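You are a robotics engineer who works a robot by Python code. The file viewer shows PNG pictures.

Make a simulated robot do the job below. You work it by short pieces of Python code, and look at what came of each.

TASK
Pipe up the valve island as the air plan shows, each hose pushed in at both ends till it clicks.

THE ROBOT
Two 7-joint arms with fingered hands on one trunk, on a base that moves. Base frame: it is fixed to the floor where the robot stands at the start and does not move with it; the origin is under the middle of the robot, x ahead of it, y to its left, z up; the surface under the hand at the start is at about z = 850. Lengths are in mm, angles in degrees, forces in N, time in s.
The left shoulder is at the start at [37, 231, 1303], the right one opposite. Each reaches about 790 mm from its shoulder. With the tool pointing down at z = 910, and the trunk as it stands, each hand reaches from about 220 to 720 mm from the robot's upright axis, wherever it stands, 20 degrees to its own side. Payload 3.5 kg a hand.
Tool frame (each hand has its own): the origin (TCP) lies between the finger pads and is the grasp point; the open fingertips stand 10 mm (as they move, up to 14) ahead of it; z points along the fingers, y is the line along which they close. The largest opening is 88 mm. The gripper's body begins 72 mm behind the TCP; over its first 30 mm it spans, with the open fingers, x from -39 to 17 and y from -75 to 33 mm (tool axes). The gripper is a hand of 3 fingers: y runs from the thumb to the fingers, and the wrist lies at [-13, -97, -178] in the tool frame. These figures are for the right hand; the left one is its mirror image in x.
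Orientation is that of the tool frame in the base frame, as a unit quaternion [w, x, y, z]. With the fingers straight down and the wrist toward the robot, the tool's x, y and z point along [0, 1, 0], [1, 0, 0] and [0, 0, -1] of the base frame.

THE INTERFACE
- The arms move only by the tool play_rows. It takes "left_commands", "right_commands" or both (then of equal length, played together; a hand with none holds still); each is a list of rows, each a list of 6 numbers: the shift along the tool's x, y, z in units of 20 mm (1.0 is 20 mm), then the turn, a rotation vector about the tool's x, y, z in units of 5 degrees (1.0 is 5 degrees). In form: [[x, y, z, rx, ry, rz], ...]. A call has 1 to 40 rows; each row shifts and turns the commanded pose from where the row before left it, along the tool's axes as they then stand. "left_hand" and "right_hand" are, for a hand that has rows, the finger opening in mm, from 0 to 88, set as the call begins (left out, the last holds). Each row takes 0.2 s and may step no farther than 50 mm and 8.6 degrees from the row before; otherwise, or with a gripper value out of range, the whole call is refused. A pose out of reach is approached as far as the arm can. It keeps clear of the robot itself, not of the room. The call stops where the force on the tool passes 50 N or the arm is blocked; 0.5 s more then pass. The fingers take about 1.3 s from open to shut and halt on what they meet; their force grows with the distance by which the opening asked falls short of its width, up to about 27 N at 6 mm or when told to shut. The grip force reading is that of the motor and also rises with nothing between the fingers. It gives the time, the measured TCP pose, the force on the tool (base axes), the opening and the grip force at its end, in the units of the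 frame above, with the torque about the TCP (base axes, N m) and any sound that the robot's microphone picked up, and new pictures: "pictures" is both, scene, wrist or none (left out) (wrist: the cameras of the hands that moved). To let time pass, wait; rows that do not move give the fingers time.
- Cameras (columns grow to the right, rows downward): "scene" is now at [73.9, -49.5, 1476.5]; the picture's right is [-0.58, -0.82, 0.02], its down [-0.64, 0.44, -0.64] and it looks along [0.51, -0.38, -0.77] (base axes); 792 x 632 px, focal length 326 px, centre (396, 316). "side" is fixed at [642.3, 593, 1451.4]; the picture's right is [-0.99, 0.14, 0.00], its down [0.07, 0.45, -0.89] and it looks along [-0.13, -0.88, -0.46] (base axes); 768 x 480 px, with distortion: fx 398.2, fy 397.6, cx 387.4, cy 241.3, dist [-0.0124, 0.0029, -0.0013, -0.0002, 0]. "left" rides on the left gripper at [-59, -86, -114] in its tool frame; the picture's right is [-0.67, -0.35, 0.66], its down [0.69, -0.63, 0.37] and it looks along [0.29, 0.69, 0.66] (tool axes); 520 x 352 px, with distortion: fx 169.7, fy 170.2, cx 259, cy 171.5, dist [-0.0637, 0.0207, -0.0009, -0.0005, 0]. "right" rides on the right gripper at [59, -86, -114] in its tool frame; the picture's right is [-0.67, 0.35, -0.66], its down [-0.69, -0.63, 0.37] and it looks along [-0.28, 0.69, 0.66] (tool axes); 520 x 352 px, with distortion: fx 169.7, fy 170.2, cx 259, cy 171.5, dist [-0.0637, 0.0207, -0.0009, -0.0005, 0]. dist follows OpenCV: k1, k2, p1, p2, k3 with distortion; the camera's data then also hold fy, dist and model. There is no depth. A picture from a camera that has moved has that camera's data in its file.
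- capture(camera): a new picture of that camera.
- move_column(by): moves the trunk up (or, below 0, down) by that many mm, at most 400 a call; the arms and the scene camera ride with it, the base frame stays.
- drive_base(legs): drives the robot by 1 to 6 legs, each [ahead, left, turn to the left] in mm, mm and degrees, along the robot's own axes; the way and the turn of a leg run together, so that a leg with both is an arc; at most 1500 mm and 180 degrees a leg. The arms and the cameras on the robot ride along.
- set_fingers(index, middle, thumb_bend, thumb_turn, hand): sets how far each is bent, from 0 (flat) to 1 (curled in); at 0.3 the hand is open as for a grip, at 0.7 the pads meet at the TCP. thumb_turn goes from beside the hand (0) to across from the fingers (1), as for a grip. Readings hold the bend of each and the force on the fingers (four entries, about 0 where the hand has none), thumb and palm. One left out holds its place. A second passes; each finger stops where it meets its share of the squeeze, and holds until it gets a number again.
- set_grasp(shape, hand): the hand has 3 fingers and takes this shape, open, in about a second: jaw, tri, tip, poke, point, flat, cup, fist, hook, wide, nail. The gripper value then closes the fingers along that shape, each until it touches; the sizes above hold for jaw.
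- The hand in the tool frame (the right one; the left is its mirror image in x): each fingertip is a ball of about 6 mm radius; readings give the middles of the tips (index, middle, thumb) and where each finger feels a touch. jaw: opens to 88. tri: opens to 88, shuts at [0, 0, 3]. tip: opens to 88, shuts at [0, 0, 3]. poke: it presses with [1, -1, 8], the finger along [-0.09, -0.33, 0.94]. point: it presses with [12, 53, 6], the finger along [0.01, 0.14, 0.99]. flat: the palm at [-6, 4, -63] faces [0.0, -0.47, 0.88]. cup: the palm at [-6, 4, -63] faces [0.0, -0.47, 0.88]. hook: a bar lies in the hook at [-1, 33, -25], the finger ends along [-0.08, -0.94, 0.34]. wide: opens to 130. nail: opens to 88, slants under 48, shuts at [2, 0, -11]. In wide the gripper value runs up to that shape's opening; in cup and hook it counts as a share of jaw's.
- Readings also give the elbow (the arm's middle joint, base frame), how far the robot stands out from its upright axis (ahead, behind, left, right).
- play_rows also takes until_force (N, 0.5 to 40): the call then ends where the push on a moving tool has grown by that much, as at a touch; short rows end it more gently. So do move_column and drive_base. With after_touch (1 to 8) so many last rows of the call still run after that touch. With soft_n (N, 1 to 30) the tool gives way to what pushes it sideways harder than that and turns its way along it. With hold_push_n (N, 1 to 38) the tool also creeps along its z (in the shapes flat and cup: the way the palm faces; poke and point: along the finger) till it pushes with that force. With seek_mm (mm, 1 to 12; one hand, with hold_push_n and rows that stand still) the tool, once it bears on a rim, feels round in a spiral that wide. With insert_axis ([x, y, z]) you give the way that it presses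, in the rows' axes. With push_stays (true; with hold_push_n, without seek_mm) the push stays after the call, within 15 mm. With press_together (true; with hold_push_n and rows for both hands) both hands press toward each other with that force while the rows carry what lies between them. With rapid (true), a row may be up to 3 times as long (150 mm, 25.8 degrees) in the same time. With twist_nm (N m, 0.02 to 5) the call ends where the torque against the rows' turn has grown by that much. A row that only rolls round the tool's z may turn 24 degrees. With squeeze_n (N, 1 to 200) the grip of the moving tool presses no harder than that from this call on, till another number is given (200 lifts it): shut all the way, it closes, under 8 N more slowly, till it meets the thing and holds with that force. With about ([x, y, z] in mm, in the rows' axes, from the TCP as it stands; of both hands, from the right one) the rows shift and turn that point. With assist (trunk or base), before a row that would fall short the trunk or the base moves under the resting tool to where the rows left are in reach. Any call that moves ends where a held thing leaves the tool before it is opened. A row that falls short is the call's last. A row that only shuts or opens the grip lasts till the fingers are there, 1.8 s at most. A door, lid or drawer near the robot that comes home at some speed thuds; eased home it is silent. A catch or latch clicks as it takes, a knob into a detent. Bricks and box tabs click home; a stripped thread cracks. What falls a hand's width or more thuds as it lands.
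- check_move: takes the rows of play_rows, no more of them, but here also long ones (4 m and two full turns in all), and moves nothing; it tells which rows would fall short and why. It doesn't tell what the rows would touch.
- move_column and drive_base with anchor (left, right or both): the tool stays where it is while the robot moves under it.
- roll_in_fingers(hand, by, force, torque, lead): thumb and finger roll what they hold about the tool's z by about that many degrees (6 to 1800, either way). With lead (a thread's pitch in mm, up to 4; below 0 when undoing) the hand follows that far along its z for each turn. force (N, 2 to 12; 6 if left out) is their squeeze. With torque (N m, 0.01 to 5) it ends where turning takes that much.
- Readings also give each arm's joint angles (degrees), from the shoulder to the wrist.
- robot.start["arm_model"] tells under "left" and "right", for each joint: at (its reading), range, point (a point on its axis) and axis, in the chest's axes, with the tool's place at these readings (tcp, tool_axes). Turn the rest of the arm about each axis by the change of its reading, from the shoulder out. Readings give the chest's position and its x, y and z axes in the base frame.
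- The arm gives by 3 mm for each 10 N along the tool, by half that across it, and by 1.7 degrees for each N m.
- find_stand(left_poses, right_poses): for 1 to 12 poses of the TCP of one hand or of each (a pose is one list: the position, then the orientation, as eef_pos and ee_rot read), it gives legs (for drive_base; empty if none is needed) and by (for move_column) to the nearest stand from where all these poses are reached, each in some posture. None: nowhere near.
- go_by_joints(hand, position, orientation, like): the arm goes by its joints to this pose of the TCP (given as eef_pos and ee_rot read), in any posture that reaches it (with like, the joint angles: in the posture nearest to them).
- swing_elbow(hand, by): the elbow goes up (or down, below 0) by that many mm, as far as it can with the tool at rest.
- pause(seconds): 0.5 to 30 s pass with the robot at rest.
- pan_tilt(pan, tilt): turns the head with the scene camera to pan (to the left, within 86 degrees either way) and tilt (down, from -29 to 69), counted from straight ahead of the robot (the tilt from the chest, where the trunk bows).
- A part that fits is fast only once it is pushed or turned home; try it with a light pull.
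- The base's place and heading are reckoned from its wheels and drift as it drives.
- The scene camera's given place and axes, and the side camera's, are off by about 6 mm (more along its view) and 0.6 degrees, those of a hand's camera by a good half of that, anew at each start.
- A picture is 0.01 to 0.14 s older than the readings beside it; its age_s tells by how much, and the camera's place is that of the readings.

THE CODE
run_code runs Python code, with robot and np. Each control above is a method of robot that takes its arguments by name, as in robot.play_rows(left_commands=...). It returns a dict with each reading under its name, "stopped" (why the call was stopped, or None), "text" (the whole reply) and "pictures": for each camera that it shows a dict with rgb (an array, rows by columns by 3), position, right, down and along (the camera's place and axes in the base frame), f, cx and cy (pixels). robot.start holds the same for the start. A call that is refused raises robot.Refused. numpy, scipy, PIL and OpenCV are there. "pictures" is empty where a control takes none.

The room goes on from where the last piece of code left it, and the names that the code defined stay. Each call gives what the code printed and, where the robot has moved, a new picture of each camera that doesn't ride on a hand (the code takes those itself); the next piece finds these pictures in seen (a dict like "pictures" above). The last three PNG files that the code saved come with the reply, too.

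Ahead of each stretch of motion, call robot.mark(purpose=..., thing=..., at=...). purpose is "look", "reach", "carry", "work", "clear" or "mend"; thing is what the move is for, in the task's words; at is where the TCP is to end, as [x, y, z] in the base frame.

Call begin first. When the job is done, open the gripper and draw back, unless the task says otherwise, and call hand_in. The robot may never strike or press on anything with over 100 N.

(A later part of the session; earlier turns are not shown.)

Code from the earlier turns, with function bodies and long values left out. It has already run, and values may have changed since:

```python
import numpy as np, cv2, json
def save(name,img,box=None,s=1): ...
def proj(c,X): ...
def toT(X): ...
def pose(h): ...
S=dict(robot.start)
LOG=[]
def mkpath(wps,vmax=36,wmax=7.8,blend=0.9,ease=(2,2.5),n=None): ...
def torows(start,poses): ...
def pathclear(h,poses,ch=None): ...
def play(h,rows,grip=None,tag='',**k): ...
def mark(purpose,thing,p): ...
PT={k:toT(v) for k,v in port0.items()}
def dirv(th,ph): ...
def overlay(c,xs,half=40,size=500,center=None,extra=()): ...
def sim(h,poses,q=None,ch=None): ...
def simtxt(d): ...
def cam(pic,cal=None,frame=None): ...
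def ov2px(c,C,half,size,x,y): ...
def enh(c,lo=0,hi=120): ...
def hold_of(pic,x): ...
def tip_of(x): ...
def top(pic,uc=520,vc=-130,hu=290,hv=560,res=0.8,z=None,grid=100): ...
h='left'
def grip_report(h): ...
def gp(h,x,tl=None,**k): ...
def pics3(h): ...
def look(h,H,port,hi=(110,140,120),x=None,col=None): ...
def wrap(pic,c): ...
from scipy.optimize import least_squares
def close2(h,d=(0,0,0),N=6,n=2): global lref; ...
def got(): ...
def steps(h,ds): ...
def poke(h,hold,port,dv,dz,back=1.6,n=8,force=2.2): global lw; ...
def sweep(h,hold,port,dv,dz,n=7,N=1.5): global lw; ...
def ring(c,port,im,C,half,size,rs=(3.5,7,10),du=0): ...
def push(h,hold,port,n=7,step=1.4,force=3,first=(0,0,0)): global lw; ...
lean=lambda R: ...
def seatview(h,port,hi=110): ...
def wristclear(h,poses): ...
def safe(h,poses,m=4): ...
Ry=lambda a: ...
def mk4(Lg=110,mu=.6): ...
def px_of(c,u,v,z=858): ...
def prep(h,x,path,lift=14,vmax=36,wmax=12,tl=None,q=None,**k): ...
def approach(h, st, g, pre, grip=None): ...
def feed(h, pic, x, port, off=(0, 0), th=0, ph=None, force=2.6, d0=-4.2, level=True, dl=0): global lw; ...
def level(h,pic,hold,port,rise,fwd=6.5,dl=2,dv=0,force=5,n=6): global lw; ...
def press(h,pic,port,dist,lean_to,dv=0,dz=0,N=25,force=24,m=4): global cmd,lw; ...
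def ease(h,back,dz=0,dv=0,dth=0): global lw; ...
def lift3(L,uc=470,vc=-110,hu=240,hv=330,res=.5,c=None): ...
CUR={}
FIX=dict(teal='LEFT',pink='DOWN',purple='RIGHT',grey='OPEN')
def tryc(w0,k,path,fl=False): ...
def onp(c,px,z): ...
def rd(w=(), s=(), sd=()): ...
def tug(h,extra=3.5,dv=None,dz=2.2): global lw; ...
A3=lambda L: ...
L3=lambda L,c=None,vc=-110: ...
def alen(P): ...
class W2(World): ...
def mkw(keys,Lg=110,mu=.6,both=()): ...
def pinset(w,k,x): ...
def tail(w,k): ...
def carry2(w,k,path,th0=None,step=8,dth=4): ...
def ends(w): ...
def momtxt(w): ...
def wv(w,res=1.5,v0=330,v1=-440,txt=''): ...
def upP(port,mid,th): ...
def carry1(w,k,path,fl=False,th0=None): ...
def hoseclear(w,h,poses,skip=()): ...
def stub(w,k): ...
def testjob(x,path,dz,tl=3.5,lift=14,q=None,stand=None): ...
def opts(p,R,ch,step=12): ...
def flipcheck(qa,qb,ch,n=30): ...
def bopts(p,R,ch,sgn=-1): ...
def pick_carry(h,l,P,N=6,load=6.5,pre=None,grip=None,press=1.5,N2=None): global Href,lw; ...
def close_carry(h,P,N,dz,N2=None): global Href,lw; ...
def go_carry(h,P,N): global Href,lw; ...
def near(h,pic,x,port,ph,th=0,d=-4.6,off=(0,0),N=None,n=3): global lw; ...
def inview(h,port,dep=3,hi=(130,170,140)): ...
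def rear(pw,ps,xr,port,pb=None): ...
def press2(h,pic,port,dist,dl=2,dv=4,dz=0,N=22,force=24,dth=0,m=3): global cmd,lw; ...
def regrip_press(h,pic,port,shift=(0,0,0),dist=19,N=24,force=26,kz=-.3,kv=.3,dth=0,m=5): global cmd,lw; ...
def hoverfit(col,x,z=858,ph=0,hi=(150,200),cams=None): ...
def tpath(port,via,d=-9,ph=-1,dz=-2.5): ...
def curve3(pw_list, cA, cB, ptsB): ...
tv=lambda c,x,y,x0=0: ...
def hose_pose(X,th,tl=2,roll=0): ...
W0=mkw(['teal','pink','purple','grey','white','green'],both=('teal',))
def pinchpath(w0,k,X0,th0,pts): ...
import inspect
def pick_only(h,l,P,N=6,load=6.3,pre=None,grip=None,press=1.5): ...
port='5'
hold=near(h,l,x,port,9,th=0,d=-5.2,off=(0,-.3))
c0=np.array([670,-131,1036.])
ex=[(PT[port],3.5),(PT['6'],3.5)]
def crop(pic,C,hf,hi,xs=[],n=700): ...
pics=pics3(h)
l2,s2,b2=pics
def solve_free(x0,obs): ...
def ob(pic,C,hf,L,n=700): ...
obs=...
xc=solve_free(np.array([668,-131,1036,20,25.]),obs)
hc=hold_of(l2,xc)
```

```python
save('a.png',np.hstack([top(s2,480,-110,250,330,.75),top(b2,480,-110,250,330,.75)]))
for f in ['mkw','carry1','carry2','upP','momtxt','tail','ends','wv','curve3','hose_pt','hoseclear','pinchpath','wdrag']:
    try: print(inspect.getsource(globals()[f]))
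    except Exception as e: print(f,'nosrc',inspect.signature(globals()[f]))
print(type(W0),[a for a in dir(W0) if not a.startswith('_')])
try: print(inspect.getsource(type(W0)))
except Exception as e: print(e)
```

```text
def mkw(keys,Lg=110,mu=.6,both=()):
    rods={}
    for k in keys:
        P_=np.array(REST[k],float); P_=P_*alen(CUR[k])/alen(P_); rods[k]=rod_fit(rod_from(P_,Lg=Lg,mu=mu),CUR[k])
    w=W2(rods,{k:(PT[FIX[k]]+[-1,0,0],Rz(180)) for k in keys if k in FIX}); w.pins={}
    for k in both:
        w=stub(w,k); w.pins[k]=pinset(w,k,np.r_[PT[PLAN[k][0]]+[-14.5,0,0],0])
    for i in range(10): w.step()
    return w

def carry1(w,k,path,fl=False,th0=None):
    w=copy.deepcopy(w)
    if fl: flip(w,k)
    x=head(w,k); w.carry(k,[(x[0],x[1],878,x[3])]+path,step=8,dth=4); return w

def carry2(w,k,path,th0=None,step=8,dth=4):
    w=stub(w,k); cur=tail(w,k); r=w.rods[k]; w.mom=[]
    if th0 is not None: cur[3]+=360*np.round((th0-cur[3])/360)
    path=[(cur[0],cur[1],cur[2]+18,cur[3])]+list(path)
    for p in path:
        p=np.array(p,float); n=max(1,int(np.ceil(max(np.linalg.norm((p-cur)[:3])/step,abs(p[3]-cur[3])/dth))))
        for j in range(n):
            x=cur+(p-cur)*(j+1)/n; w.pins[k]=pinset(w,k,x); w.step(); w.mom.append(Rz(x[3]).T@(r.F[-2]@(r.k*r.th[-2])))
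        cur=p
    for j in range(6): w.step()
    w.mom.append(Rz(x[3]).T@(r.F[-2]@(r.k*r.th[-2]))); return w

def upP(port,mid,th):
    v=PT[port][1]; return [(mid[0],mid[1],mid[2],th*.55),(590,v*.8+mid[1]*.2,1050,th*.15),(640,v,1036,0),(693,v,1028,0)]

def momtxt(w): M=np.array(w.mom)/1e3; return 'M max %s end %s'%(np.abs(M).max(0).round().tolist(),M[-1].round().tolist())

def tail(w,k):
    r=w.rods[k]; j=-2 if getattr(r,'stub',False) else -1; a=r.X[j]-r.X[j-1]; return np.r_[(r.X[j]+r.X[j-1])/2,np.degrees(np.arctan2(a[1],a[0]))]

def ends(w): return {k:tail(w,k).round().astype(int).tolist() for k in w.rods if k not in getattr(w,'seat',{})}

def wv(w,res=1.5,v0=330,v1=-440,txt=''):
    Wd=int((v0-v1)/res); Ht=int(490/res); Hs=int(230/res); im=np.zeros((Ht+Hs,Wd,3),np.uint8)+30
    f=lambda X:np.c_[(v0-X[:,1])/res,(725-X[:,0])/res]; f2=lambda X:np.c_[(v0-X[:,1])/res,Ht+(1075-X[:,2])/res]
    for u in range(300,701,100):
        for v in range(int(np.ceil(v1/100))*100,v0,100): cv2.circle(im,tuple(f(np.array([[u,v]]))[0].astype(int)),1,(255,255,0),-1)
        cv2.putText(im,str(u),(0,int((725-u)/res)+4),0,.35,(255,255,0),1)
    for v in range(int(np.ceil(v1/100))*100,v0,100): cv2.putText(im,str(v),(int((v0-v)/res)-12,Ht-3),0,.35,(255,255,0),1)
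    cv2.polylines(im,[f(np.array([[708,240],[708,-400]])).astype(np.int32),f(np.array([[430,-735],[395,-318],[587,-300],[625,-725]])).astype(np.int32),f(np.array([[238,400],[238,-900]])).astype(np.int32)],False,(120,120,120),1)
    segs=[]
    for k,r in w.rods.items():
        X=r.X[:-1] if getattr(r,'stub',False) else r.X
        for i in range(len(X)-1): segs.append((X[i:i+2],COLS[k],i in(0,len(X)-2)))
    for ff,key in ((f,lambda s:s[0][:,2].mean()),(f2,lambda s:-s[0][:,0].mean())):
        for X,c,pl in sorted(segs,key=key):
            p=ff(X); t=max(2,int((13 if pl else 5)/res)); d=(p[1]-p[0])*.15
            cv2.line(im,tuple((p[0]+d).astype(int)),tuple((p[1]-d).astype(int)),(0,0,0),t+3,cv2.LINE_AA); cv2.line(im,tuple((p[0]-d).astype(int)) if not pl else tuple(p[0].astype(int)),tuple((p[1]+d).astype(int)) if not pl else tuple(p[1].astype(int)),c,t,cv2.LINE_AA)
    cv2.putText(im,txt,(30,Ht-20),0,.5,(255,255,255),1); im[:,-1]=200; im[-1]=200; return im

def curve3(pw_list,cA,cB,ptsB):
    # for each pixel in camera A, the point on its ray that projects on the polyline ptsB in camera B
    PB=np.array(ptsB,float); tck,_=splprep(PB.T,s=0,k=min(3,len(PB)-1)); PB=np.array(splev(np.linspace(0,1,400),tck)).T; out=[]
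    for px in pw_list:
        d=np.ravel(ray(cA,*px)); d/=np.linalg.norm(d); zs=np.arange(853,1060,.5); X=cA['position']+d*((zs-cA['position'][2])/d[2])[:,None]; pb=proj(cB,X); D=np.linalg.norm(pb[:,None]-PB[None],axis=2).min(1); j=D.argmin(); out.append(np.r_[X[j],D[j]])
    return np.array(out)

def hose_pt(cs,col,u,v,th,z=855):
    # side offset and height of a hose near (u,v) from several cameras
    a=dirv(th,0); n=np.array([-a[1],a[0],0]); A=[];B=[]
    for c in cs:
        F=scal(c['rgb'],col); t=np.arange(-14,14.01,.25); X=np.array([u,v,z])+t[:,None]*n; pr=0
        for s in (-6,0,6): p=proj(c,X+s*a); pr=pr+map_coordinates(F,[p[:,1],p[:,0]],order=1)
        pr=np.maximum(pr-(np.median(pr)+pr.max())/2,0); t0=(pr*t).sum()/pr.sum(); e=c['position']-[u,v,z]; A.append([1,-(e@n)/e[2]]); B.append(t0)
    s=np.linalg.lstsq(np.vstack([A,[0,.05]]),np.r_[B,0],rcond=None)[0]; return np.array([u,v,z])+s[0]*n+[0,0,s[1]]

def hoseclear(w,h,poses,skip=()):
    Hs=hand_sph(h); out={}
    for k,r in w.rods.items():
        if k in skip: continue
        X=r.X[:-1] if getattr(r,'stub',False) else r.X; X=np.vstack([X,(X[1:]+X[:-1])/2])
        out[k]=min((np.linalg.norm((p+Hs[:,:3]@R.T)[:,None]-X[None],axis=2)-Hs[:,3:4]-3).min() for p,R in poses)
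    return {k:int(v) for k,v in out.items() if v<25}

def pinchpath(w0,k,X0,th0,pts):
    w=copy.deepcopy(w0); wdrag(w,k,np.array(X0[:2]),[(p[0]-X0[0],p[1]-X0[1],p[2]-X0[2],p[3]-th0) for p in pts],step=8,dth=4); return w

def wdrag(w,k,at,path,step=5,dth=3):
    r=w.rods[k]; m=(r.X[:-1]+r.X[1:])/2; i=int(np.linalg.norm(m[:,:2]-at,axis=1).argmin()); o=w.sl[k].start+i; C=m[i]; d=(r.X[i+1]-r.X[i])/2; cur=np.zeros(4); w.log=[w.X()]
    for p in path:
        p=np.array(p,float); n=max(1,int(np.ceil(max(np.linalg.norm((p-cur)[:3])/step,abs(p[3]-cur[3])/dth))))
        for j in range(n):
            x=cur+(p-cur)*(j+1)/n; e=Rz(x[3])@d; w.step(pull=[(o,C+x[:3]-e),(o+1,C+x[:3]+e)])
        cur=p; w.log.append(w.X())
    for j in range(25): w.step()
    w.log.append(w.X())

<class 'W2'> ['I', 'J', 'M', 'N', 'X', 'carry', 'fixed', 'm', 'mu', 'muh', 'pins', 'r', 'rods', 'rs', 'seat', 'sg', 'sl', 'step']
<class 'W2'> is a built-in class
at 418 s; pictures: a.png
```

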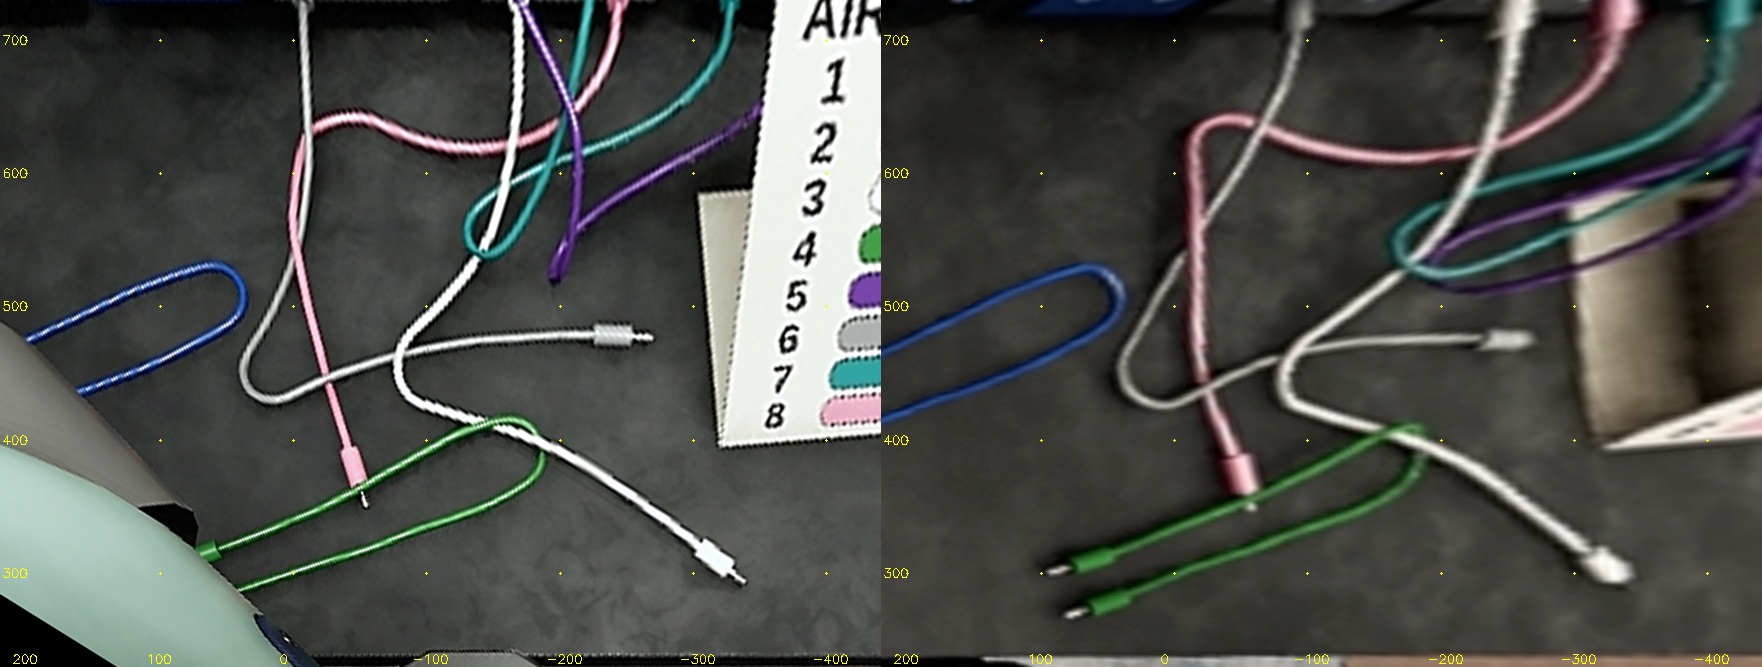

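```python
import copy,time
print(list(W0.rods.keys()),alen(CUR['purple']),W0.rods['purple'].X.shape,FIX, W0.pins.keys())
cp=np.array([(707,-372.6,903),(665,-370,899),(630,-335,878),(598,-282,860),(565,-228,856),(535,-197,858),(505,-192,880),(497,-198,912),(512,-205,946),(550,-205,976),(595,-180,1000),(635,-148,1022),(659,-133,1039),(669,-129,1047)],float); print(alen(cp))
im=cv2.resize(s2['rgb'][250:450,150:400],None,fx=3.5,fy=3.5,interpolation=cv2.INTER_CUBIC); im2=cv2.resize(b2['rgb'][170:330,320:520],None,fx=4.375,fy=4.375,interpolation=cv2.INTER_CUBIC)
for p in proj(cam(s2),cp): cv2.circle(im,(int((p[0]-150+.5)*3.5),int((p[1]-250+.5)*3.5)),3,(255,255,0),-1)
for p in proj(cam(b2),cp): cv2.circle(im2,(int((p[0]-320+.5)*4.375),int((p[1]-170+.5)*4.375)),3,(255,255,0),-1)
save('a.png',np.hstack([im,im2])); save('b.png',wv(W0,1.0))
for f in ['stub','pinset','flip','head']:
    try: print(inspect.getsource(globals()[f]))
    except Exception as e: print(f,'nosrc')
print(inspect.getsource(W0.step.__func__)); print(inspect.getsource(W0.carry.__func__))
```

```text
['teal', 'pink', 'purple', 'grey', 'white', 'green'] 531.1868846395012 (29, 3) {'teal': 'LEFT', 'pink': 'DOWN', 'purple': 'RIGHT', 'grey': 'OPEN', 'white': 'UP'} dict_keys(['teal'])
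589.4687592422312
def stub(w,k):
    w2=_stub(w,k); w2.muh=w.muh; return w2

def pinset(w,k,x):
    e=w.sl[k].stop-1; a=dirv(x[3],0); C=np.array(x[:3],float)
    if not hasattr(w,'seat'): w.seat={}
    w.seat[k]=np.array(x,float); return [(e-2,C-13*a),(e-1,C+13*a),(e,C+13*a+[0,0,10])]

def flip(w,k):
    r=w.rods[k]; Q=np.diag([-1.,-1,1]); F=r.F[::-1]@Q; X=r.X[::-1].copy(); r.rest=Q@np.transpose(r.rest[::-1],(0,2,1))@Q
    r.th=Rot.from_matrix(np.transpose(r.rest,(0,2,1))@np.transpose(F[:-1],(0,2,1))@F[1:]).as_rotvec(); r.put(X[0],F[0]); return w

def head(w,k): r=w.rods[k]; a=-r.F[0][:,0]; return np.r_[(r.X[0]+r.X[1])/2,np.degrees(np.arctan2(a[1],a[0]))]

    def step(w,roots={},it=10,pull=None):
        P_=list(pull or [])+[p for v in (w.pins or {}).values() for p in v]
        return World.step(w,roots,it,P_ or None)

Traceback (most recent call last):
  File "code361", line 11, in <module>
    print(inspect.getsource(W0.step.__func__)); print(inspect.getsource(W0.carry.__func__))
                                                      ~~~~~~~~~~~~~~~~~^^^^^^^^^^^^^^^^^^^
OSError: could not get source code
at 418 s; pictures: a.png, b.png
```

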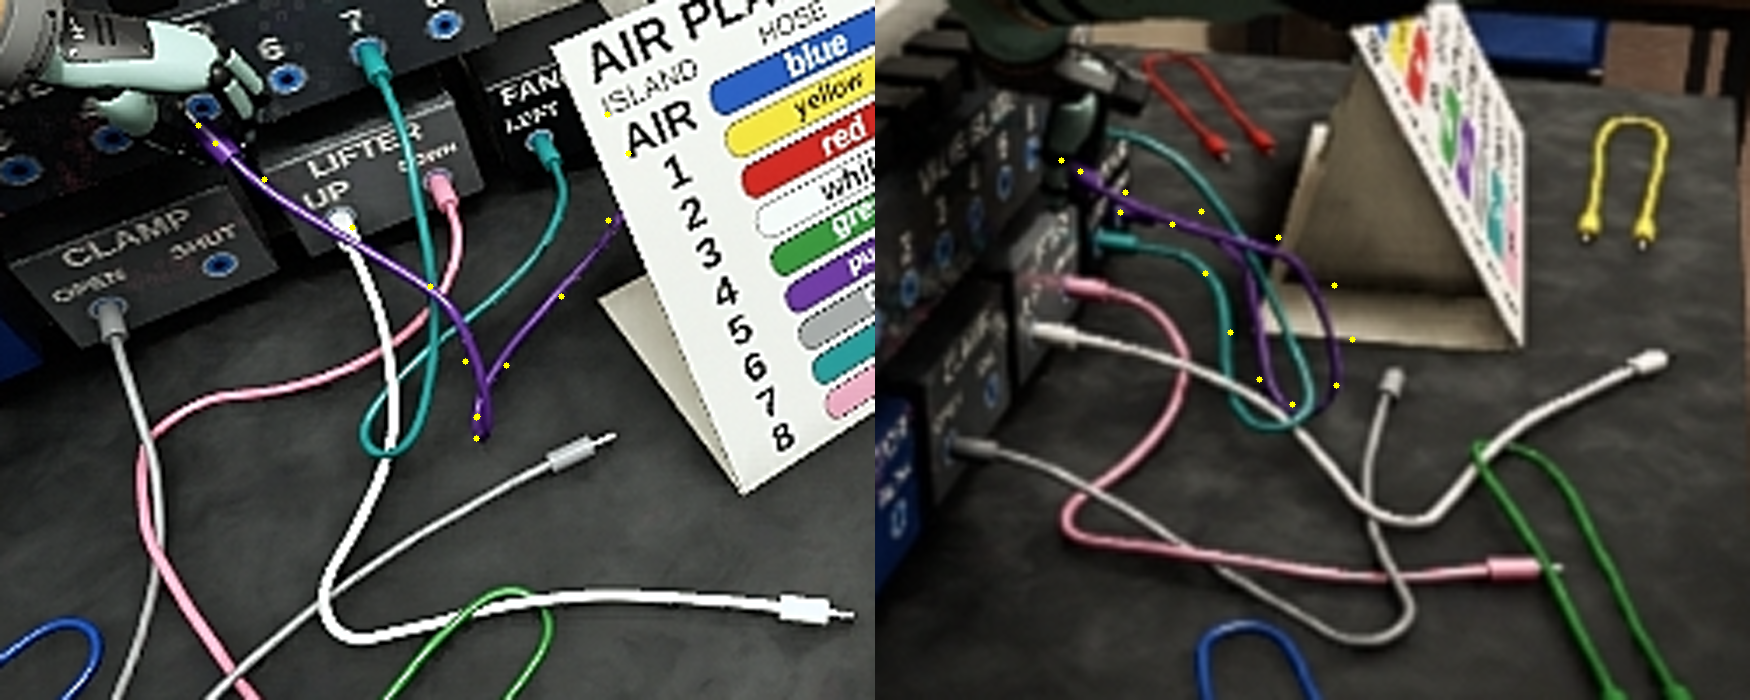

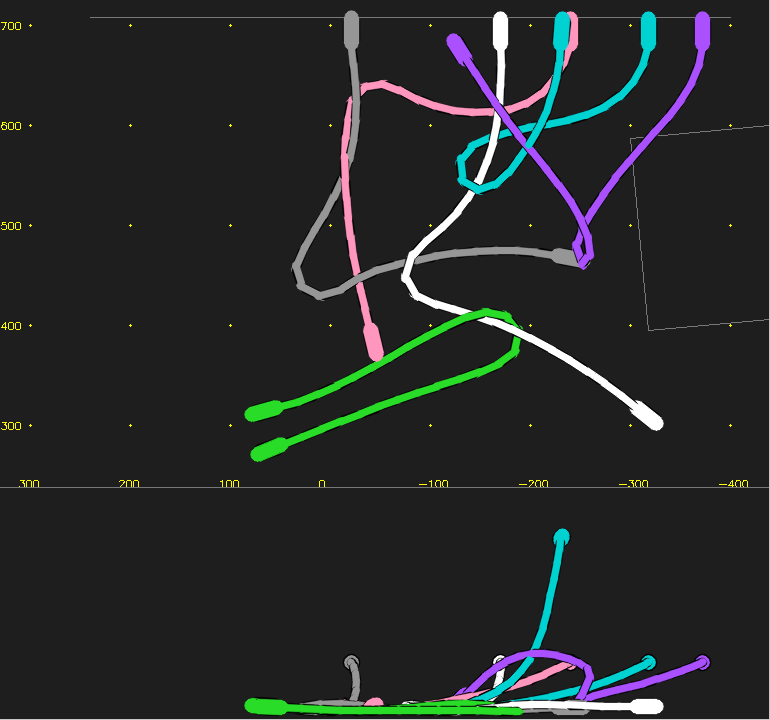

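```python
def endpull(w,k,path,step=8,dth=5,single=False,settle=0):
    r=w.rods[k]; e=w.sl[k].stop-1; a=r.X[-1]-r.X[-2]; a/=np.linalg.norm(a); cur=np.r_[(r.X[-1]+r.X[-2])/2,np.degrees(np.arctan2(a[1],a[0])),np.degrees(np.arcsin(a[2]))]
    for p in path:
        p=np.array(p,float); cur[3]+=360*np.round((p[3]-cur[3])/360); n=max(1,int(np.ceil(max(np.linalg.norm((p-cur)[:3])/step,np.abs(p-cur)[3:].max()/dth))))
        for j in range(n):
            x=cur+(p-cur)*(j+1)/n; a=dirv(x[3],x[4]); w.step(pull=[(e,x[:3]+13*a)]+([] if single else [(e-1,x[:3]-13*a)]))
        cur=p
    for j in range(6): w.step(pull=[(e,x[:3]+13*a)]+([] if single else [(e-1,x[:3]-13*a)]))
    for j in range(settle): w.step()
    return w
def endx(w,k):
    r=w.rods[k]; a=r.X[-1]-r.X[-2]; a/=np.linalg.norm(a); return np.r_[(r.X[-1]+r.X[-2])/2,np.degrees(np.arctan2(a[1],a[0])),np.degrees(np.arcsin(a[2]))]
t0=time.time(); W1=copy.deepcopy(W0); endpull(W1,'purple',[(640,-130,950,30,15),xc]); print(time.time()-t0)
W1s=endpull(copy.deepcopy(W1),'purple',[xc],single=True); print(endx(W1s,'purple').round())
ims=[wv(W1,1.6,200,-440,'now')]
for nm,pa in dict(a=[(600,-90,980,25,25),(555,-70,900,20,10),(555,-68,866,20,0)],b=[(600,-90,980,35,25),(545,-62,900,50,10),(545,-60,866,55,0)],c=[(580,-80,980,40,25),(500,0,900,80,10),(490,70,866,90,0)],d=[(560,-120,990,0,25),(430,-170,930,-80,15),(330,-220,880,-140,5),(310,-235,866,-150,0)],e=[(560,-90,990,50,25),(450,-60,930,110,15),(380,-20,880,140,5),(380,30,866,130,0)]).items():
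    w=endpull(copy.deepcopy(W1),'purple',pa,single=True,settle=25); print(nm,endx(w,'purple').round(1)); ims.append(wv(w,1.6,200,-440,nm))
save('a.png',np.vstack([np.hstack(ims[:3]),np.hstack(ims[3:])]))
```

```text
4.133089780807495
[ 661. -135. 1036.   39.   44.]
a [591.6 -81.8 863.4  80.6 -23.7]
b [569.  -66.4 862.3  90.  -19.3]
c [505.6  38.5 859.  102.1  -4.9]
d [ 319.8 -225.6  859.2  165.7   -3.6]
e [414.1  -2.6 858.7 123.   -4. ]
at 418 s; pictures: a.png
```

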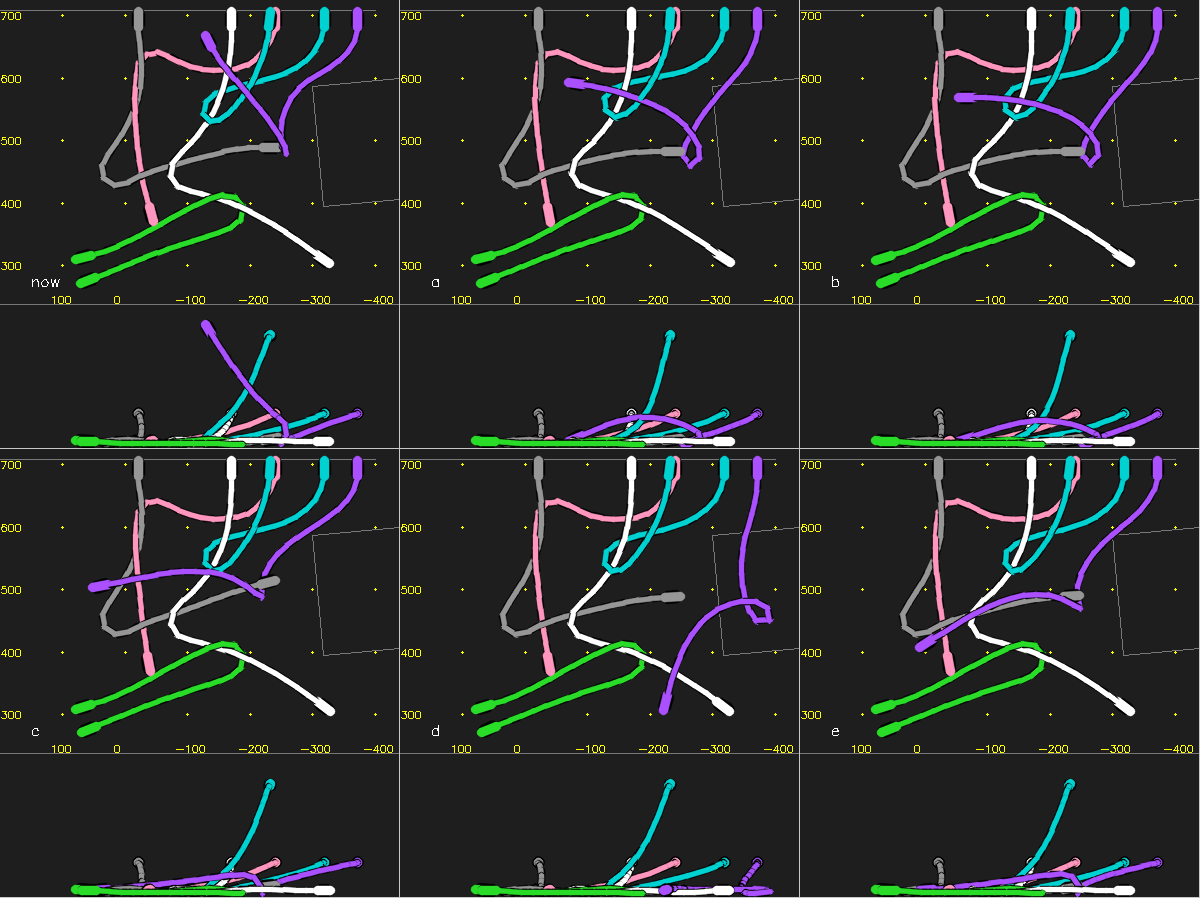

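```python
print(type(LOG),len(LOG),type(LOG[-1])); e=LOG[-1]
print([ (type(a), (list(a.keys())[:40] if isinstance(a,dict) else str(a)[:80])) for a in (e if isinstance(e,(list,tuple)) else [e])])
```

```text
<class 'list'> 186 <class 'tuple'>
[(<class 'str'>, ''), (<class 'dict'>, ['stopped', 'text', 't', 'left_eef_pos', 'left_ee_rot', 'left_ft_force', 'left_moment', 'left_gripper_width', 'left_grip_force', 'left_shape', 'left_bend', 'left_finger forces', 'left_fingertips', 'left_joint angles', 'left_elbow', 'right_eef_pos', 'right_ee_rot', 'right_ft_force', 'right_moment', 'right_gripper_width', 'right_grip_force', 'right_shape', 'right_bend', 'right_finger forces', 'right_fingertips', 'right_joint angles', 'right_elbow', 'trunk travel left (down, up)', 'robot x, y, heading', 'stands out', 'chest position', 'chest axes', 'head pan, tilt', 'pictures', 'arm_model', 'left_touch', "left joints allow a turn about the tool's z of"])]
at 418 s; pictures: none, as the robot has not moved
```

```python
for i,(tag,r) in enumerate(LOG):
    if 'left_fingertips' not in r: continue
    f=r['left_finger forces']; tp=np.array(r['left_fingertips']); gap=.57*tp[0,1]+.43*tp[1,1]-tp[2,1]
    if gap>27: continue
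    tt=r.get('left_touch') or [None]*3; p=np.ravel(toT(np.array(r['left_eef_pos'])))
    dz=['  . ' if t is None else '%4.1f'%(t[2]-q[2]) for t,q in zip(tt,tp)]
    print(i,'%5.1f'%r['t'],'z%4d'%r['left_eef_pos'][2],'gap%4.1f'%gap,'F%4.1f %4.1f %4.1f'%(f[0],f[1],f[4]),'dz',*dz,'y',*['%4.1f'%v for v in tp[:,1]],'z',*['%3.1f'%v for v in tp[:,2]],'x%4.1f'%tp[2,0],(r.get('heard') or ''))
```

```text
3.3 dz  5.1  7.0  7.1 y  3.9  5.8 -9.0 z 5.0 5.4 3.8 x 0.1 
56 127.1 z 860 gap13.9 F 2.1  0.1  1.9 dz  5.3   .   7.5 y  4.9  4.8 -9.0 z 4.2 5.4 3.8 x 0.1 
60 136.4 z 860 gap22.6 F 5.1  3.7  9.1 dz  1.1  1.8  0.7 y 11.5 11.2 -11.2 z 2.6 3.7 3.4 x 0.2 
61 139.8 z 905 gap22.6 F 3.9  3.9  8.3 dz  2.2  0.6 -0.1 y 11.5 11.2 -11.2 z 2.6 3.7 3.4 x 0.2 
62 141.3 z 902 gap19.4 F 1.7  2.0  4.5 dz  1.9  4.6  2.0 y  8.7 10.1 -10.1 z 3.6 4.5 2.5 x 1.0 
66 151.7 z 861 gap21.4 F 7.5  1.4  5.7 dz  3.2 -0.2  0.2 y  9.9  8.6 -12.1 z 3.3 3.3 3.0 x-0.2 
67 153.4 z 860 gap20.9 F 4.9  2.0  6.5 dz  1.1  0.2  0.2 y  9.9  7.4 -12.1 z 3.3 3.4 3.0 x-0.2 
70 158.7 z 860 gap22.0 F 7.4  2.3  5.0 dz  4.6  0.9 -0.4 y 10.5 10.9 -11.3 z 3.6 2.0 2.8 x 0.3 
71 161.4 z 900 gap23.0 F 3.8  3.2  6.6 dz -0.9  0.6 -1.2 y 10.2 11.9 -12.1 z 3.1 3.3 2.9 x-0.9 
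72 164.3 z 901 gap20.2 F 2.3  2.9  5.8 dz -2.5 -0.7 -4.6 y  9.4 11.0 -10.1 z 2.4 2.5 3.8 x 0.4 
73 165.6 z 901 gap20.2 F 2.4  3.4  5.8 dz -2.8 -0.9 -2.6 y  9.4 11.0 -10.1 z 2.4 2.5 3.8 x 0.4 
74 167.7 z 897 gap11.4 F 7.3  6.8 17.6 dz -6.7 -2.2 -7.5 y  4.1  9.2 -5.1 z 2.0 1.9 2.1 x-3.3 
76 173.6 z 906 gap20.2 F11.2  6.2 16.5 dz  0.4 -0.6 -0.3 y  7.5  8.7 -12.2 z 3.4 2.7 2.4 x-1.2 snap
77 174.7 z 906 gap19.4 F10.8  7.0 15.8 dz  0.1  1.3  0.0 y  7.5  8.7 -11.4 z 3.4 2.7 2.2 x 0.9 
80 185.3 z 861 gap14.7 F 0.3  0.4  0.0 dz   .   6.9   .  y  6.0  4.5 -9.3 z 4.3 5.1 4.4 x 0.9 
84 195.6 z 859 gap24.9 F 8.7  0.5  4.4 dz  5.0  0.5  1.7 y  7.2 12.2 -15.6 z 2.5 2.4 1.9 x 0.0 
85 198.0 z 901 gap24.2 F 4.0  1.0  5.0 dz  0.2  1.6  0.5 y  5.8 12.2 -15.6 z 3.8 2.4 1.9 x 0.0 
86 200.3 z 903 gap11.7 F 0.0  0.0  0.0 dz   .    .    .  y  2.0  6.0 -8.0 z 3.0 3.4 1.7 x-0.1 
89 206.6 z 864 gap14.2 F 0.1  0.0  0.0 dz   .    .    .  y  5.8  4.9 -8.8 z 5.3 4.4 3.7 x 0.1 
90 209.1 z 884 gap14.1 F 0.0  0.0  0.0 dz   .    .    .  y  6.5  4.9 -8.3 z 5.4 4.4 3.8 x 0.0 
91 213.1 z 871 gap14.5 F 0.1  0.0  0.0 dz   .    .    .  y  6.5  5.9 -8.3 z 5.4 5.6 3.8 x 0.0 
94 220.9 z 860 gap22.9 F 3.4  2.4 11.4 dz  0.7  0.1  2.8 y 11.1  9.6 -12.4 z 2.5 3.8 3.4 x-0.3 
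95 223.2 z 900 gap23.0 F 3.5  3.5  6.9 dz  0.4 -0.4 -0.4 y 10.2 11.7 -12.2 z 2.6 3.7 3.5 x 1.7 
96 225.2 z 901 gap22.9 F 3.5  3.8  6.9 dz  0.7  0.3  0.9 y 11.4 11.7 -11.4 z 2.5 3.7 2.7 x-1.0 
97 226.6 z 903 gap22.8 F 3.4  3.7  7.3 dz  1.3 -0.6 -0.2 y 11.4 10.4 -11.8 z 2.5 4.2 3.0 x 0.5 
98 228.4 z 901 gap22.1 F 2.8  3.4  6.7 dz  0.1  1.0 -0.9 y  9.6 10.5 -12.1 z 3.3 2.5 3.5 x 1.0 
99 229.7 z 901 gap22.0 F 2.9  3.6  6.8 dz  0.5  0.4  0.6 y  9.6 10.5 -12.0 z 3.3 2.5 2.3 x 0.1 
100 231.6 z 901 gap21.7 F 3.2  2.8  6.6 dz  0.0  0.4  1.0 y  9.6  9.8 -12.0 z 3.3 3.8 2.3 x 0.1 
101 232.7 z 899 gap21.7 F 3.1  3.2  6.6 dz -0.7  0.6  0.0 y  9.6  9.8 -12.0 z 3.3 3.8 2.3 x 0.1 
102 235.0 z 906 gap22.4 F 2.9  2.5  7.3 dz -0.8  0.8  0.0 y  9.6 10.4 -12.5 z 3.3 2.6 3.6 x-0.3 
103 236.7 z 905 gap19.5 F10.6  6.4 21.1 dz  0.1  0.8 -0.2 y  9.1  8.7 -10.6 z 2.6 3.5 3.1 x-4.9 
105 239.9 z 907 gap20.7 F14.2  6.7 20.7 dz -1.2  1.4  0.1 y  9.5  8.9 -11.5 z 3.5 2.8 1.4 x-2.5 
106 240.9 z 905 gap19.0 F15.7 10.9 26.7 dz -0.3  2.7 -0.6 y  9.1  7.7 -10.5 z 3.1 1.9 2.3 x-4.0 snap
107 241.8 z 907 gap20.2 F17.4  7.5 25.2 dz  0.2  2.5 -0.3 y  9.1  9.3 -11.0 z 2.9 2.2 2.1 x-2.9 
108 242.7 z 905 gap20.1 F17.1  8.0 24.9 dz  0.2  1.8  0.0 y  9.1  9.3 -10.9 z 2.9 2.2 1.9 x-1.6 
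114 259.4 z 859 gap23.2 F 6.1  0.2  2.9 dz  3.8   .   1.4 y 12.1 13.0 -10.7 z 2.3 2.3 0.8 x-0.9 
115 260.5 z 860 gap22.8 F 0.8  4.6  6.1 dz  0.4  2.1  2.5 y 12.1  7.3 -12.8 z 2.3 3.2 2.2 x-0.4 
116 264.1 z 897 gap20.0 F 0.1  3.7  4.1 dz   .   0.2 -0.1 y  8.8  8.9 -11.2 z 2.2 3.7 2.8 x-0.6 
117 266.3 z 863 gap21.7 F 0.1  5.3  6.4 dz   .   1.4  3.0 y  9.9  7.0 -13.0 z 3.3 3.2 2.1 x 0.5 
118 267.5 z 863 gap23.6 F 0.0  3.8  3.6 dz   .   2.7  1.3 y 12.6  7.9 -13.0 z 2.8 2.1 2.1 x 0.5 
119 269.6 z 859 gap24.6 F 0.0  1.3  4.5 dz   .  -0.3  5.9 y  9.7  8.7 -15.3 z 3.4 4.3 2.8 x-0.1 
120 270.8 z 860 gap22.6 F 2.7  3.1 11.3 dz  0.5 -0.5  4.0 y  7.8  9.2 -14.2 z 2.8 4.1 3.7 x 0.3 
121 272.3 z 901 gap22.6 F 3.0  3.2  6.1 dz -0.3  0.3 -1.6 y  7.8  9.2 -14.2 z 2.8 4.1 3.7 x 0.3 
122 274.8 z 900 gap22.8 F 3.5  3.3  6.7 dz  1.9 -0.1  0.3 y  8.3  9.2 -14.1 z 2.3 4.1 2.5 x-0.4 
123 276.7 z 903 gap22.6 F 2.9  2.8  6.6 dz  0.0  0.9  0.6 y  7.9  9.2 -14.1 z 3.3 4.1 2.5 x-0.4 
124 278.7 z 909 gap19.3 F14.3  9.1 26.3 dz  0.1  4.7  2.2 y  6.9  5.7 -12.9 z 3.5 2.4 1.9 x-7.0 
126 282.6 z 902 gap19.6 F14.2 10.0 21.7 dz  0.3  0.3 -1.6 y  6.1  6.7 -13.2 z 2.4 3.3 2.1 x-4.6 snap
127 283.6 z 901 gap19.3 F11.8  8.9 20.6 dz -2.5 -0.8 -2.0 y  5.6  8.0 -12.7 z 3.1 2.8 1.8 x 0.4 
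130 292.7 z 861 gap12.0 F 0.0  0.1  0.0 dz   .    .    .  y  3.1  2.1 -9.3 z 4.3 4.2 4.5 x-0.3 
131 294.8 z 863 gap10.4 F 0.0  0.0  0.0 dz   .    .    .  y  1.7  3.3 -8.0 z 3.0 5.1 3.7 x 0.5 
132 296.2 z 863 gap 9.2 F 0.0  0.0  0.0 dz   .    .    .  y  0.6  1.9 -8.0 z 2.6 5.3 3.7 x 0.5 
137 305.4 z 861 gap24.3 F 0.9  1.1  8.3 dz  2.2  0.1  6.4 y 11.2  9.4 -13.9 z 4.0 3.9 3.1 x 0.4 
138 308.2 z 902 gap22.0 F 3.8  3.6  7.4 dz -0.9 -1.0 -0.6 y 10.1  9.8 -12.0 z 4.1 4.1 2.8 x 0.6 
139 310.8 z 900 gap21.7 F 3.9  3.5  7.5 dz -0.7  0.4  0.8 y 10.1  8.3 -12.4 z 4.1 4.1 2.2 x-0.4 
140 312.6 z 903 gap20.1 F 3.7  3.5  7.0 dz -0.3  1.0  0.6 y  8.7  9.1 -11.2 z 3.9 3.3 2.5 x-0.5 
141 314.6 z 906 gap18.1 F15.9  9.6 26.4 dz -0.6  1.0  0.8 y  8.9  8.0 -9.6 z 3.2 2.4 2.2 x-7.4 
142 315.6 z 906 gap18.1 F16.1 11.0 22.9 dz -0.7  1.6 -1.6 y  9.6  8.9 -8.8 z 3.5 2.1 2.4 x-7.1 
145 319.8 z 902 gap19.4 F12.4 11.0 20.5 dz -1.5 -0.4 -0.5 y  9.0  9.7 -10.1 z 2.7 2.7 1.1 x-4.0 snap
146 321.0 z 901 gap20.0 F10.3  7.9 18.8 dz -0.3  0.2 -0.6 y  9.4  8.9 -10.8 z 1.9 3.3 2.3 x 0.6 
147 321.7 z 902 gap19.1 F11.4  9.5 20.9 dz -2.3 -0.3 -1.0 y  7.1  9.9 -10.8 z 2.1 3.6 1.9 x 0.4 
150 331.1 z 861 gap13.9 F 0.0  0.1  3.7 dz   .    .   6.6 y  3.1  3.0 -10.8 z 3.6 5.5 4.5 x-0.5 
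151 333.2 z 862 gap12.4 F 0.1  0.0  0.0 dz   .    .    .  y  1.3  3.1 -10.3 z 2.6 5.4 3.9 x 0.9 
152 334.4 z 861 gap11.8 F 0.0  0.1  0.4 dz   .    .   6.5 y  1.3  1.7 -10.3 z 2.6 5.6 3.9 x 0.9 
155 340.4 z 865 gap14.8 F 0.0  0.0  0.0 dz   .    .    .  y  3.8  4.0 -10.9 z 4.1 3.5 5.8 x-0.4 
156 342.5 z 868 gap13.7 F 0.0  0.0  0.0 dz   .    .    .  y  2.8  2.8 -10.9 z 4.1 4.5 5.8 x-0.4 
157 344.3 z 863 gap13.7 F 0.0  0.0  0.1 dz   .    .    .  y  2.8  2.8 -10.9 z 4.1 4.5 5.8 x-0.4 
162 355.8 z 860 gap23.3 F 9.1  0.2  2.0 dz  5.1   .   0.1 y  8.8  9.9 -14.0 z 4.1 3.7 2.4 x 1.0 
163 360.9 z1028 gap21.4 F 4.3  5.0  9.5 dz  1.2  0.3  0.2 y  8.8  7.6 -13.1 z 4.1 3.3 2.5 x 0.3 
164 361.8 z1025 gap20.5 F 5.2  6.4 11.9 dz  0.1  0.4 -0.1 y 10.1  7.6 -11.5 z 3.9 3.3 2.7 x-0.8 
165 363.9 z1025 gap20.9 F 6.4  5.2 11.7 dz  0.7  0.1  1.3 y 10.1  7.6 -11.9 z 3.9 3.3 2.8 x-0.7 
166 365.4 z1031 gap20.2 F 5.7  3.7  9.4 dz  0.8  2.7  1.6 y 10.1  6.8 -11.5 z 3.9 2.9 3.1 x-2.1 
167 366.7 z1034 gap17.5 F14.4  9.5 19.9 dz  0.2  3.7  1.5 y  9.5  7.1 -9.0 z 4.2 3.8 2.6 x-3.0 
169 370.1 z1025 gap16.7 F13.1  9.8 17.5 dz -3.0  0.1 -2.3 y  7.2  7.9 -9.2 z 2.7 2.2 1.4 x-1.7 snap
170 371.1 z1025 gap18.4 F12.0  9.0 19.4 dz -2.0 -0.5 -1.2 y  6.3  7.9 -11.4 z 1.7 2.2 -0.3 x 1.8 
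173 381.8 z 862 gap24.5 F 8.9  0.6  1.7 dz  6.7  1.2  1.3 y 10.7  9.7 -14.2 z 4.2 3.6 2.4 x-0.2 
174 385.2 z1027 gap20.6 F 3.3  3.1  6.1 dz  1.5 -1.0  1.5 y  8.9  8.0 -12.1 z 3.4 3.4 2.8 x-1.0 
175 386.4 z1026 gap 8.5 F 0.1  0.0  0.1 dz   .    .    .  y  4.8  3.1 -4.4 z 3.6 2.5 3.0 x-0.4 thud
178 394.9 z 934 gap15.1 F 0.0  0.1  0.0 dz   .    .    .  y  2.7  2.5 -12.5 z 2.9 3.9 4.4 x 0.2 
179 400.9 z 987 gap13.5 F 0.1  0.0  0.0 dz   .    .    .  y  2.9 -0.1 -11.9 z 4.2 4.4 4.2 x-1.4 
180 403.0 z 886 gap13.5 F 0.0  0.1  0.0 dz   .    .    .  y  2.9 -0.1 -11.9 z 4.2 4.4 4.2 x-1.4 
183 410.8 z 860 gap21.2 F 3.5  2.6 10.3 dz -2.9 -0.4  3.7 y  9.5 10.7 -11.2 z 4.5 4.0 2.3 x 1.9 
184 414.9 z1014 gap21.9 F 4.5  2.3  6.7 dz -1.7 -0.2 -0.8 y 11.5 10.2 -11.0 z 4.0 2.7 2.8 x 0.7 
185 417.3 z1023 gap12.3 F 0.4  0.0  0.4 dz   .    .  -18.4 y  6.2  9.0 -4.9 z 2.2 3.1 1.3 x 1.0
at 418 s; pictures: none, as the robot has not moved
```

```python
print([ (i,LOG[i][1]['left_grip_force'],LOG[i][1]['left_gripper_width'],LOG[i][1]['left_bend']) for i in (155,156,178,179,180,184,185)])
def HP(u,v,z,th,ln,roll=0): return (np.array([u,v,z],float),gp(h,np.array([0,0,858,th,0]),ln,roll=roll)[1])
st=pose(h); print(st[0].round(1),np.round(st[1],2),HP(0,0,0,0,9.7,-1.5)[1].round(2))
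for th in (50,65,80,95):
    wps=[HP(625,-118,985,th*.35,14),HP(575,-85,915,th*.75,4),HP(556,-58,866,th,-4)]
    ps=mkpath([st]+wps,vmax=22,wmax=8,ease=(2.5,2.5)); print(th,len(ps),simtxt(sim(h,ps)),pathclear(h,ps),round(wristclear(h,ps)),hoseclear(W1,h,ps,skip=('purple',)))
```

```text
[(155, 3.7, 0.0, [0.68, 0.7, 0.7, 1.0]), (156, 4.5, 0.0, [0.68, 0.7, 0.7, 1.0]), (178, 5.0, 0.1, [0.69, 0.71, 0.7, 1.0]), (179, 5.1, 0.1, [0.68, 0.71, 0.7, 1.0]), (180, 5.1, 0.1, [0.69, 0.71, 0.7, 1.0]), (184, 6.5, 6.4, [0.65, 0.66, 0.68, 1.0]), (185, 1.9, 7.1, [0.7, 0.68, 0.75, 1.0])]
[ 670.9 -130.4 1023.1] [[ 1.  -0.1  0.2]
 [-0.1 -1.  -0. ]
 [ 0.2  0.  -1. ]] [[ 1.   0.   0.2]
 [ 0.  -1.  -0. ]
 [ 0.2  0.  -1. ]]
50 13 err 0.000 arm 75(row 0) hand 19 self 232 limit 31 q4min 83 q6min 20 dq 27 end [-13, 75, -28, 102, 36, -26, 61] ((20, 'island', 3), (27, 'table', 6)) 68 {}
65 13 err 0.000 arm 75(row 0) hand 19 self 221 limit 31 q4min 83 q6min 22 dq 31 end [-14, 72, -26, 106, 27, -41, 85] ((19, 'island', 3), (27, 'table', 6)) 68 {}
80 14 err 0.000 arm 74(row 0) hand 19 self 219 limit 31 q4min 83 q6min 23 dq 30 end [-12, 69, -28, 109, 26, -57, 106] ((19, 'island', 3), (27, 'table', 6)) 68 {'grey': 23}
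95 16 err 0.000 arm 74(row 0) hand 18 self 214 limit 30 q4min 83 q6min 24 dq 30 end [-8, 67, -31, 110, 31, -73, 123] ((19, 'island', 3), (27, 'table', 6)) 68 {'grey': 19}
at 418 s; pictures: none, as the robot has not moved
```

```python
wps=[HP(628,-120,990,14,14),HP(578,-88,918,40,6),HP(553,-55,865,58,-2)]
ps=mkpath([st]+wps,vmax=22,wmax=8,ease=(2.5,2.5)); print(len(ps),simtxt(sim(h,ps)))
if safe(h,ps):
    mark('mend','purple hose end: set down to grip anew',ps[-1][0]); r=play(h,torows(st,ps),pictures='wrist'); lw=wrap(r['pictures'][h],h); grip_report(h); print(r.get('heard'))
```

```text
13 err 0.000 arm 75(row 0) hand 19 self 220 limit 31 q4min 83 q6min 20 dq 26 end [-16, 71, -24, 106, 30, -38, 73]
  clear (20, 'island', 3) wrist 68.1 
left T [551.9 -53.5 865.6] q [-16.  73. -24. 106.  30. -37.  75.] elbow [ 371.  220. 1209.] F [ 0.2 -0.8 -0.4] w 1.9 gf 6.0 t 421.1
   {"left joints allow a turn about the tool's z of": [30.0, -180.0]}
  F [0.1, 0.0, 0.2] tips [[-5.1, 6.2, 2.2], [9.2, 5.0, 1.4], [0.1, -1.6, 0.6]] touch-tip [None, None, None]
None
at 421 s; pictures: scene, side
```

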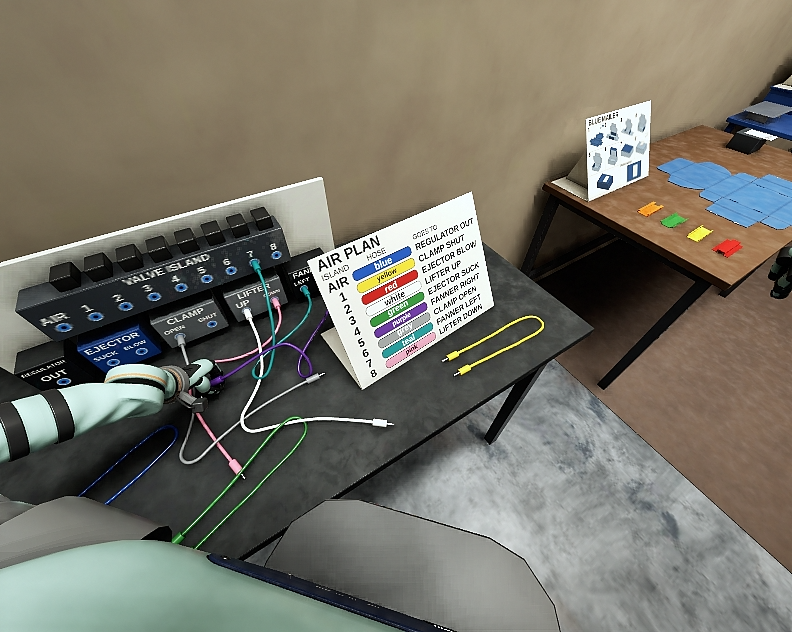

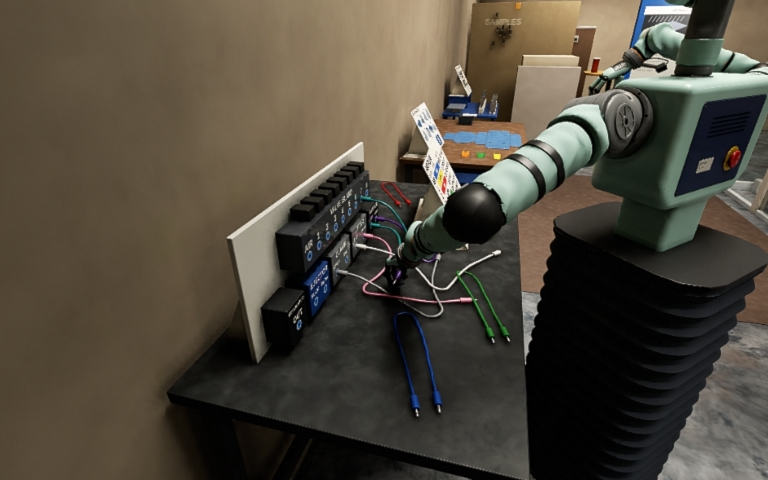

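```python
l,s_,b=got(); c0=np.array([560,-80,865.])
save('a.png',np.hstack([top(s_,520,-110,200,250,.6),top(b,520,-110,200,250,.6)]))
save('b.png',np.hstack([crop(l,c0,90,130,n=600),crop(s_,c0,90,170,n=600),crop(b,c0,90,150,n=600)]))
```

```text
at 421 s; pictures: a.png, b.png
```

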